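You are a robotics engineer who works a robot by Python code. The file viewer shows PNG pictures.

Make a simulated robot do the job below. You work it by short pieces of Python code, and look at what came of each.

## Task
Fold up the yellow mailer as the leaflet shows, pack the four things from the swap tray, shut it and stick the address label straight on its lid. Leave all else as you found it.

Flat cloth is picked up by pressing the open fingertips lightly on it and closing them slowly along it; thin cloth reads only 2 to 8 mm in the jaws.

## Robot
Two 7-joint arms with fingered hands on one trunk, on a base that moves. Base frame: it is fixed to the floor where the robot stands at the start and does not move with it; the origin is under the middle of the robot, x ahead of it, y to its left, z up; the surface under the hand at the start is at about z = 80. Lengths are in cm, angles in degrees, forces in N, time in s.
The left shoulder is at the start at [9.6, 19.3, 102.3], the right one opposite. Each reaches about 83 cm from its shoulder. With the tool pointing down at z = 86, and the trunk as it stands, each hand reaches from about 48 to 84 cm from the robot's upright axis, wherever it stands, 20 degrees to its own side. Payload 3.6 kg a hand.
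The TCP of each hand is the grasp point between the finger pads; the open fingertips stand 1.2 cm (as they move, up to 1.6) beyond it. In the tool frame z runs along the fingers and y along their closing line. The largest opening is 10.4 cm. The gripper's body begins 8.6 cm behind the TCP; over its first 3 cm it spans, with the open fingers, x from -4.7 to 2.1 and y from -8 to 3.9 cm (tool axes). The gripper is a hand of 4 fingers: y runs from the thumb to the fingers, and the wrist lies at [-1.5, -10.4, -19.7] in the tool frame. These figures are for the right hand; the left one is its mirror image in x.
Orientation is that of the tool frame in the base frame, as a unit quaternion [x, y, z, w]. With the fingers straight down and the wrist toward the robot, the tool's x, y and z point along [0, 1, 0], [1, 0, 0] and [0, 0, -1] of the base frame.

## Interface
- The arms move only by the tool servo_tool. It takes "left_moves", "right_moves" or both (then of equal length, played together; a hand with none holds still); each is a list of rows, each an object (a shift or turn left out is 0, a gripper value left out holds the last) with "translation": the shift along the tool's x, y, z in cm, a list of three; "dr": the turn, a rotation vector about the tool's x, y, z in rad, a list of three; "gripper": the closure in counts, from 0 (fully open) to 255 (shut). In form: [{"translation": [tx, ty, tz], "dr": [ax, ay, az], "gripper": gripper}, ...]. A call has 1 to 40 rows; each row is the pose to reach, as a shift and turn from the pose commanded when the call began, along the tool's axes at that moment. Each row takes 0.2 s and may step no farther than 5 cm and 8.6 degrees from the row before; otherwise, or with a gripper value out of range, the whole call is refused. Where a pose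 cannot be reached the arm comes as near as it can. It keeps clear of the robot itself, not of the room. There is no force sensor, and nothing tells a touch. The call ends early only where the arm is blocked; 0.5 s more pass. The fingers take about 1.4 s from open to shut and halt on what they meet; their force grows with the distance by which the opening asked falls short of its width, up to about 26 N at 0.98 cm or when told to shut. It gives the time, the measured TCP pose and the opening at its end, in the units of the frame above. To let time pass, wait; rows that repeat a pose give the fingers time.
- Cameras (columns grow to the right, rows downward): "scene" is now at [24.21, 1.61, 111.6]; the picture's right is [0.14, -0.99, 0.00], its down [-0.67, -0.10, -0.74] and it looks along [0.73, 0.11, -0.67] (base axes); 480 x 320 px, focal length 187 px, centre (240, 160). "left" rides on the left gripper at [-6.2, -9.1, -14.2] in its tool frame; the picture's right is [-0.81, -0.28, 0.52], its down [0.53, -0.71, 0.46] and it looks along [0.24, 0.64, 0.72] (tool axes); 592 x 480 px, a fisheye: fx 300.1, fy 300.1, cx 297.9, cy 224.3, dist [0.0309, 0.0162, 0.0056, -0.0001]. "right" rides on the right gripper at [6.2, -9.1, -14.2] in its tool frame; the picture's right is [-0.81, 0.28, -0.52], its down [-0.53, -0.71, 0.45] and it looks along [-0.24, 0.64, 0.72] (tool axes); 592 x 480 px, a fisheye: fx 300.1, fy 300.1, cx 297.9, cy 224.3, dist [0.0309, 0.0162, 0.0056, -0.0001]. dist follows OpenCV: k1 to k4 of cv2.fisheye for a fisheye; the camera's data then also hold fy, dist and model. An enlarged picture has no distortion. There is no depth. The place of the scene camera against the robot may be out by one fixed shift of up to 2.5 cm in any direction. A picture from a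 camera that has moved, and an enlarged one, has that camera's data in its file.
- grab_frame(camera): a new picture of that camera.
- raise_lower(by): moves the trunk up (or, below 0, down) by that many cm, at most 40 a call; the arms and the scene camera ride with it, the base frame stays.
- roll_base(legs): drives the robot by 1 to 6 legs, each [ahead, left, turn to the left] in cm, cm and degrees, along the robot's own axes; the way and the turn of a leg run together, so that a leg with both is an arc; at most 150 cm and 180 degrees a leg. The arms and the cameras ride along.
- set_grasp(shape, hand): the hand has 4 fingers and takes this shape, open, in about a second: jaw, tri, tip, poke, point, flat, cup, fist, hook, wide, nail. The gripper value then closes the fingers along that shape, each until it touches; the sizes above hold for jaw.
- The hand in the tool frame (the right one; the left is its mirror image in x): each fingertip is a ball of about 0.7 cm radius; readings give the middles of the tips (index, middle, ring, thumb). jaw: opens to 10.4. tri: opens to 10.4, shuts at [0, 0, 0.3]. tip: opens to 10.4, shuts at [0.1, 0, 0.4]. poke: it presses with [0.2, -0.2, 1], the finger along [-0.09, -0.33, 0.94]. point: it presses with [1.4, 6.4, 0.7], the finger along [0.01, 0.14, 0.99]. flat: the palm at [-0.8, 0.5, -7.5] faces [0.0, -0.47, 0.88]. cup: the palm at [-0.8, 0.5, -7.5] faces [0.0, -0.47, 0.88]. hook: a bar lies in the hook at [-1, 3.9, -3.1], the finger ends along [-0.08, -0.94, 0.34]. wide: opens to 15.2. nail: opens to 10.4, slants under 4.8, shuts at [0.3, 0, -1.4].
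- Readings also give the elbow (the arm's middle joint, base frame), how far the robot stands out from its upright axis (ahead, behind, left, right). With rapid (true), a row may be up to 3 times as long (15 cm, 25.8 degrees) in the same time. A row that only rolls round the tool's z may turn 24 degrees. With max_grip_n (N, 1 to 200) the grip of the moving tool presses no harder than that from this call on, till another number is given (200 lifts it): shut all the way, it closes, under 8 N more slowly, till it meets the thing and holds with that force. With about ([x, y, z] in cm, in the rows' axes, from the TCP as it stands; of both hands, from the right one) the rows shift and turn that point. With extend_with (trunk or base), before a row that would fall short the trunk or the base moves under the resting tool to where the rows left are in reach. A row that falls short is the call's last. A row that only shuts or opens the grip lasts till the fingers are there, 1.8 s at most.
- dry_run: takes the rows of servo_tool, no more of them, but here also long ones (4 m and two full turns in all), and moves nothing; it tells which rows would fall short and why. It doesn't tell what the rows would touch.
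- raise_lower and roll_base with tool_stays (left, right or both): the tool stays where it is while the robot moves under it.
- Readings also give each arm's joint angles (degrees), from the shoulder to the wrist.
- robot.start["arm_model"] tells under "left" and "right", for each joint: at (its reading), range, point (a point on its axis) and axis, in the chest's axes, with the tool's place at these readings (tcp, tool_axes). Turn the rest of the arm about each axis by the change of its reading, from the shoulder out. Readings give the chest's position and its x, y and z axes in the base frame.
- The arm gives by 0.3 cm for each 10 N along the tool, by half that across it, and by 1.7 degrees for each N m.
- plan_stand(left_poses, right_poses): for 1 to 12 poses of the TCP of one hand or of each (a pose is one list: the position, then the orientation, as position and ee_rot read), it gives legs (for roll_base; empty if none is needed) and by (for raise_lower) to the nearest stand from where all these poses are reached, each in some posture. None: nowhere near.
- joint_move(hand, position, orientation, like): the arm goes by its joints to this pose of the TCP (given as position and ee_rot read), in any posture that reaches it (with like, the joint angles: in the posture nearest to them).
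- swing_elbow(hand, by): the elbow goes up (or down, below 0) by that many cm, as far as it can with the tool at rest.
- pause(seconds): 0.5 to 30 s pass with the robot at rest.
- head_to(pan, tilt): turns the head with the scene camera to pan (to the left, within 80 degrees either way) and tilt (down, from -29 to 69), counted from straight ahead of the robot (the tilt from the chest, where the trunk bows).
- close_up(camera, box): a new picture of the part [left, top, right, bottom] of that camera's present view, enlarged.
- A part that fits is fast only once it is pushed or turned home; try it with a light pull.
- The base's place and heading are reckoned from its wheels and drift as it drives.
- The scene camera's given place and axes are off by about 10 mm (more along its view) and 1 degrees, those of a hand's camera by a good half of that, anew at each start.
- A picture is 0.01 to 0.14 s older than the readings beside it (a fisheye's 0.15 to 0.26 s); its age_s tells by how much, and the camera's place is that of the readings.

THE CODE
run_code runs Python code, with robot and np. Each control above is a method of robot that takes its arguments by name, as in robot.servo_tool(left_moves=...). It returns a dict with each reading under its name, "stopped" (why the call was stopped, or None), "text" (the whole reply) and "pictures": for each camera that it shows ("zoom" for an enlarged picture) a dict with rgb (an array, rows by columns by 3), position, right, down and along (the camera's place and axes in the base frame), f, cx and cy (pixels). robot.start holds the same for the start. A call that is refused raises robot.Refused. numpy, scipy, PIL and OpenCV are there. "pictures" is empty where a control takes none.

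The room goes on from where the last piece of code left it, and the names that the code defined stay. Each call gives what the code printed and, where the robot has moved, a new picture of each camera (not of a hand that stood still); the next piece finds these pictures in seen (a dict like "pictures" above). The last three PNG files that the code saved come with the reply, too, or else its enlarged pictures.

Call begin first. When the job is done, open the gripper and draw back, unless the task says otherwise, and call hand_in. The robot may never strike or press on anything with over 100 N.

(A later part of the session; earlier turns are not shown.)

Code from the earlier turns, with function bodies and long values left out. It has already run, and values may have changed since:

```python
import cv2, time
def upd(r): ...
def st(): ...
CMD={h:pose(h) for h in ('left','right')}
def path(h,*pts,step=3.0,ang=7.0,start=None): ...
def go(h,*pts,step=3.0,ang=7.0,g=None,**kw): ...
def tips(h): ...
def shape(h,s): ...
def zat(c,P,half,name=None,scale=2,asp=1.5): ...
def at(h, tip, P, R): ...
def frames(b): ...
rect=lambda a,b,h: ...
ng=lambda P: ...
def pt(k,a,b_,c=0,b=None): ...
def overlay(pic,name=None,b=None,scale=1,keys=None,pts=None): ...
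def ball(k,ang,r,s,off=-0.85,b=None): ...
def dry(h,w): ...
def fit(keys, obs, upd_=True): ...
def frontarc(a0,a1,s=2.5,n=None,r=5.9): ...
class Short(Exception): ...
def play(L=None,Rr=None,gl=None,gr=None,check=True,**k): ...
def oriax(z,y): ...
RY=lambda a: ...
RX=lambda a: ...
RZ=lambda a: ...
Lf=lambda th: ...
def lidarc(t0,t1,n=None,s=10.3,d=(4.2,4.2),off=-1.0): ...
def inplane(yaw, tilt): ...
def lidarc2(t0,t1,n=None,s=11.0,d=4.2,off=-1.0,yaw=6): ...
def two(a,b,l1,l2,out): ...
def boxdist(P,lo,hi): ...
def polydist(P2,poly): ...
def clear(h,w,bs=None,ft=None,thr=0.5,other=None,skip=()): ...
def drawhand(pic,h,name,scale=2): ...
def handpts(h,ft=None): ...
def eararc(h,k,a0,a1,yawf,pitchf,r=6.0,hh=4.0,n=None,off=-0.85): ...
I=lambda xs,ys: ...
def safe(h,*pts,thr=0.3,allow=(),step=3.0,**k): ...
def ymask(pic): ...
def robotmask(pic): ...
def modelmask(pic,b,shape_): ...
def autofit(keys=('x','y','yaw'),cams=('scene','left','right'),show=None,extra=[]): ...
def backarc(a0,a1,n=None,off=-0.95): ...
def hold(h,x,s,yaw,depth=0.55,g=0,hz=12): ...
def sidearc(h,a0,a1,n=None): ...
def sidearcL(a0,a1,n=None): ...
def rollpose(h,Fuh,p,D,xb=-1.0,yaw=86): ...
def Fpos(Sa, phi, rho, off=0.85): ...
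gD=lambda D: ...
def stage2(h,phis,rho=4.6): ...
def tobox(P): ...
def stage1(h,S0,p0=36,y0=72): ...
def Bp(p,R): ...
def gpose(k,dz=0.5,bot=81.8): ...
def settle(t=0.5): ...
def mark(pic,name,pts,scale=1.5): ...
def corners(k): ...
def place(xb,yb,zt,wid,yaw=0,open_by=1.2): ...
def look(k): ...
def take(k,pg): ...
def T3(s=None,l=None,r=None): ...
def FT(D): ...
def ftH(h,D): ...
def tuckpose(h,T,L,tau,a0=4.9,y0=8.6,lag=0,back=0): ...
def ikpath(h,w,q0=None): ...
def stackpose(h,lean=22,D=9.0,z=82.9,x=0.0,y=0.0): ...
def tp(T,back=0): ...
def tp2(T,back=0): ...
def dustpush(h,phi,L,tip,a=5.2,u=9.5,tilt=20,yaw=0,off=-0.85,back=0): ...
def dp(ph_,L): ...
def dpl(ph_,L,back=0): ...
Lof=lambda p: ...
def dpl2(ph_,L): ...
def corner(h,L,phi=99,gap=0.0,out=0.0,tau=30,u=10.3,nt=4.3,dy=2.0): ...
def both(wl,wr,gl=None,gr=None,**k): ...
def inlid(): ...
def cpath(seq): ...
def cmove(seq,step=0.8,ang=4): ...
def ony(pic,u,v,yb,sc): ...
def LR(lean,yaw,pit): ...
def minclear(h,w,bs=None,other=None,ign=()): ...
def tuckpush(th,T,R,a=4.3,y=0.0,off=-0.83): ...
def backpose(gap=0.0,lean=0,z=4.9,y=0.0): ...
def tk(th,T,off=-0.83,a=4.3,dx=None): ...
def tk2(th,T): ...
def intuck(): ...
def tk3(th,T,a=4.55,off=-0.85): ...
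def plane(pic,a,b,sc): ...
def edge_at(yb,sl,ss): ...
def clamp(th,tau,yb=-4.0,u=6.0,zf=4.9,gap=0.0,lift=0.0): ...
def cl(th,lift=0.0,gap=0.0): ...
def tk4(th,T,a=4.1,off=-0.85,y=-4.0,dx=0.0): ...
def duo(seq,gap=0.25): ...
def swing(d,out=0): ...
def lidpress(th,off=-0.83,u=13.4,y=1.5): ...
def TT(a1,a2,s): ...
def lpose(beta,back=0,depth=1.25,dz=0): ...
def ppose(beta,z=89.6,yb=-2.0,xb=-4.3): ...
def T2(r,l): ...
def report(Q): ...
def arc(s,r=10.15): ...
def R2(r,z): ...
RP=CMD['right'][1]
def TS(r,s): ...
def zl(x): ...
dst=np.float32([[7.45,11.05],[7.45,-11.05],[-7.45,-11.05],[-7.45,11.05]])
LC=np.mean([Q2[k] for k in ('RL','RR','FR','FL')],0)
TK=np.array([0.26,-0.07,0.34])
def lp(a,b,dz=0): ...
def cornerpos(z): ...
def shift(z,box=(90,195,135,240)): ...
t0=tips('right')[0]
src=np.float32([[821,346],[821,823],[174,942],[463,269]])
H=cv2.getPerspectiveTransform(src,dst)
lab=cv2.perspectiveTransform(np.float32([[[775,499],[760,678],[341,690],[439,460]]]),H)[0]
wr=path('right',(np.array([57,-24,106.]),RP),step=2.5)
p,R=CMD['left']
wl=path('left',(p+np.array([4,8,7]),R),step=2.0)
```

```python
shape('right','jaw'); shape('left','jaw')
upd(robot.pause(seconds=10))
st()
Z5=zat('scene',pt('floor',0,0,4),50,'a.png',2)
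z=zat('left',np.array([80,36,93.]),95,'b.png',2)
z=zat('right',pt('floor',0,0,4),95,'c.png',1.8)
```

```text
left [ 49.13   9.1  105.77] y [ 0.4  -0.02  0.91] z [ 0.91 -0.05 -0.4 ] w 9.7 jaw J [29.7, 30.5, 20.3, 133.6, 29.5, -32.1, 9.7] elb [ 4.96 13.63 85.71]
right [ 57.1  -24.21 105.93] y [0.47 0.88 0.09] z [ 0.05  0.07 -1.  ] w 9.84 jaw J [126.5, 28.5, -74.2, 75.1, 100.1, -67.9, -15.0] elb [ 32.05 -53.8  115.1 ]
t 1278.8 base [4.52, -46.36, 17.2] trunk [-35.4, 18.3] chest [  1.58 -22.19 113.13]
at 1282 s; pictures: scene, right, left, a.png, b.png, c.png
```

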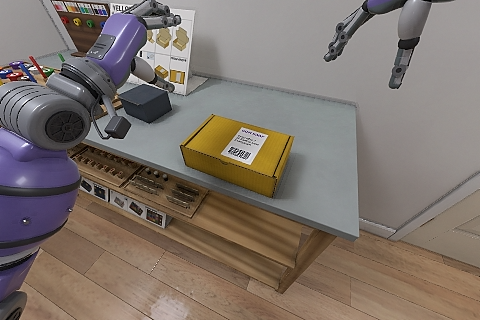

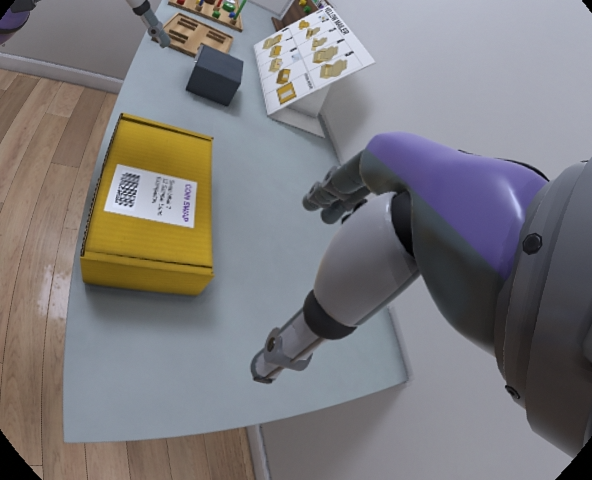

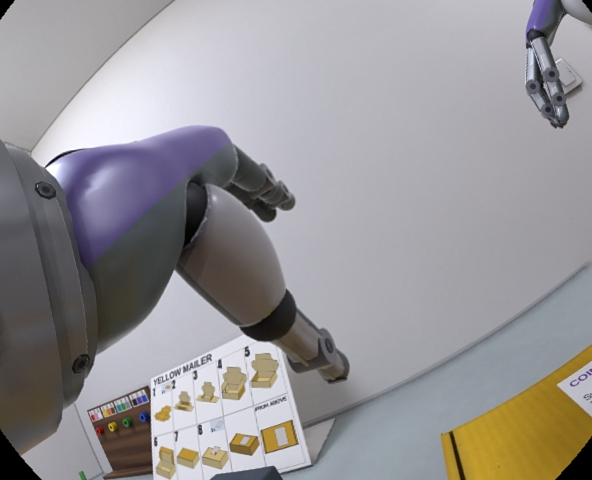

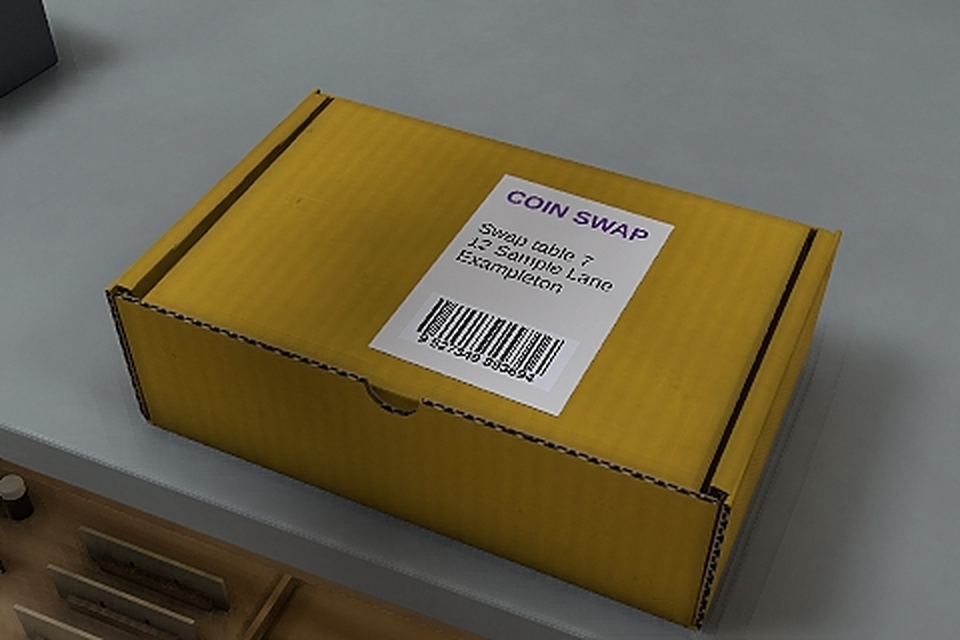

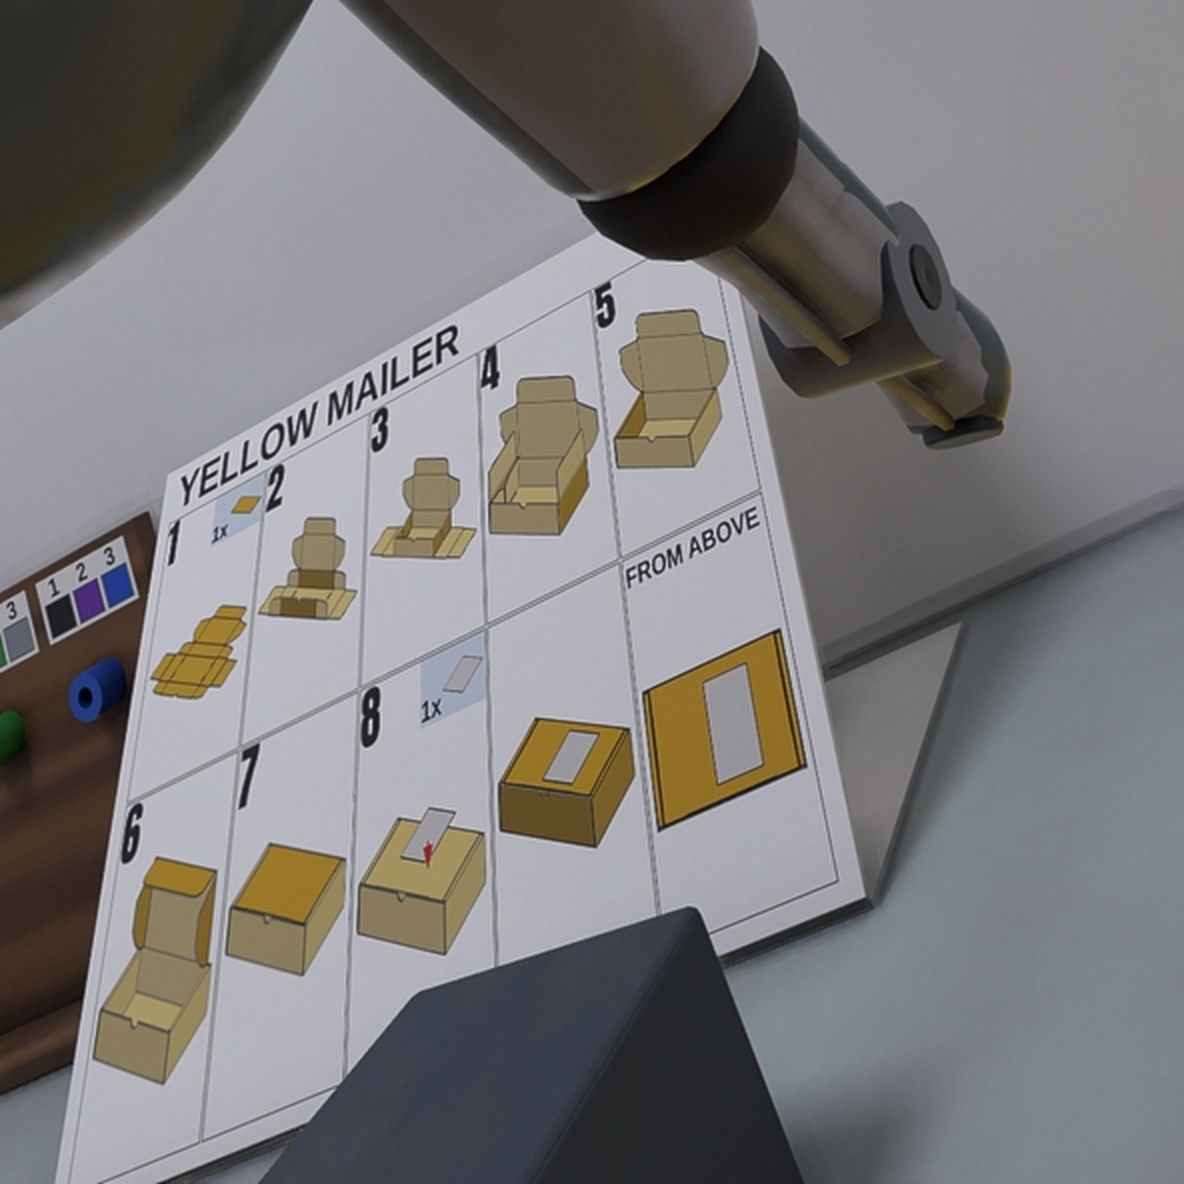

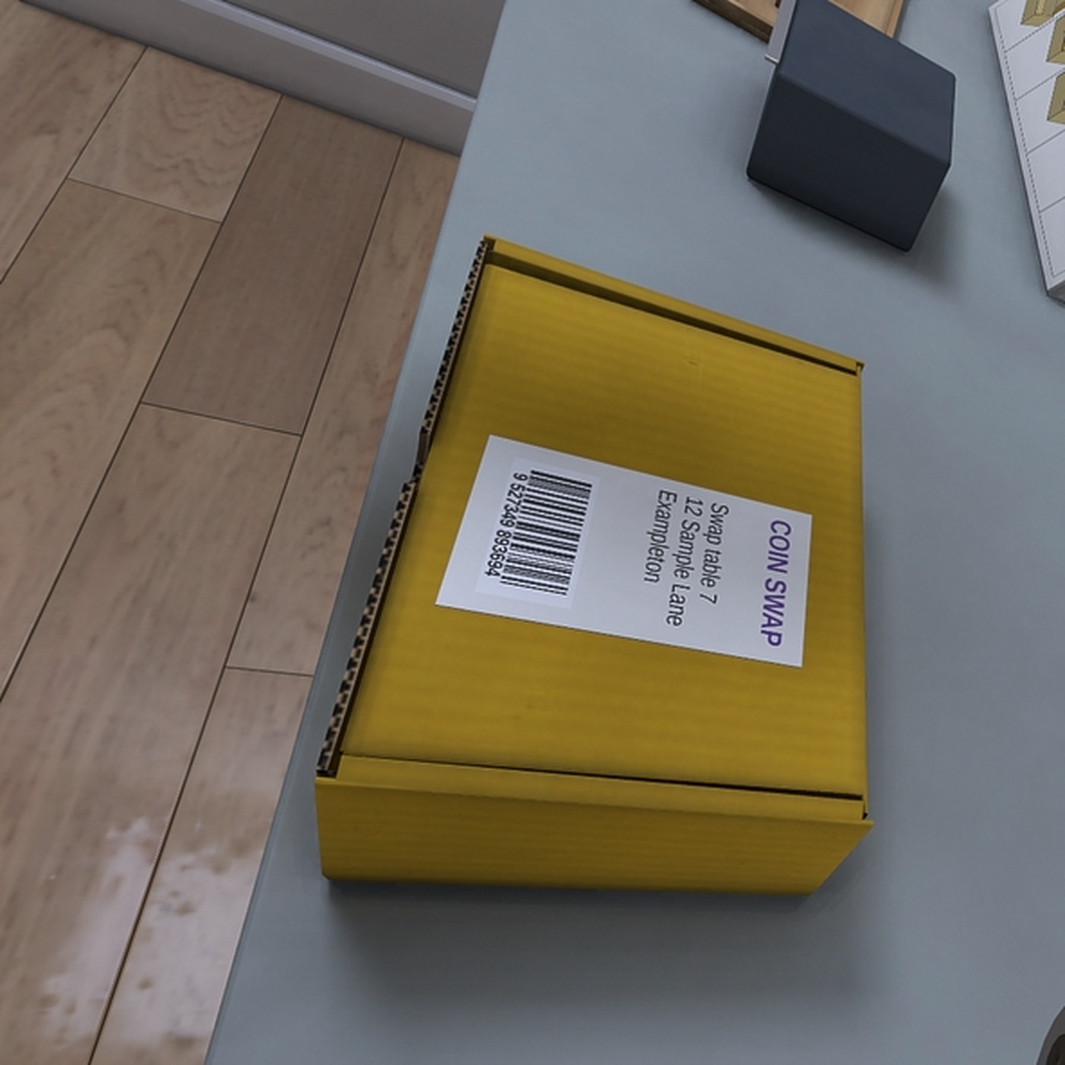

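Request:
hand_in()

```text
Handed in.
```

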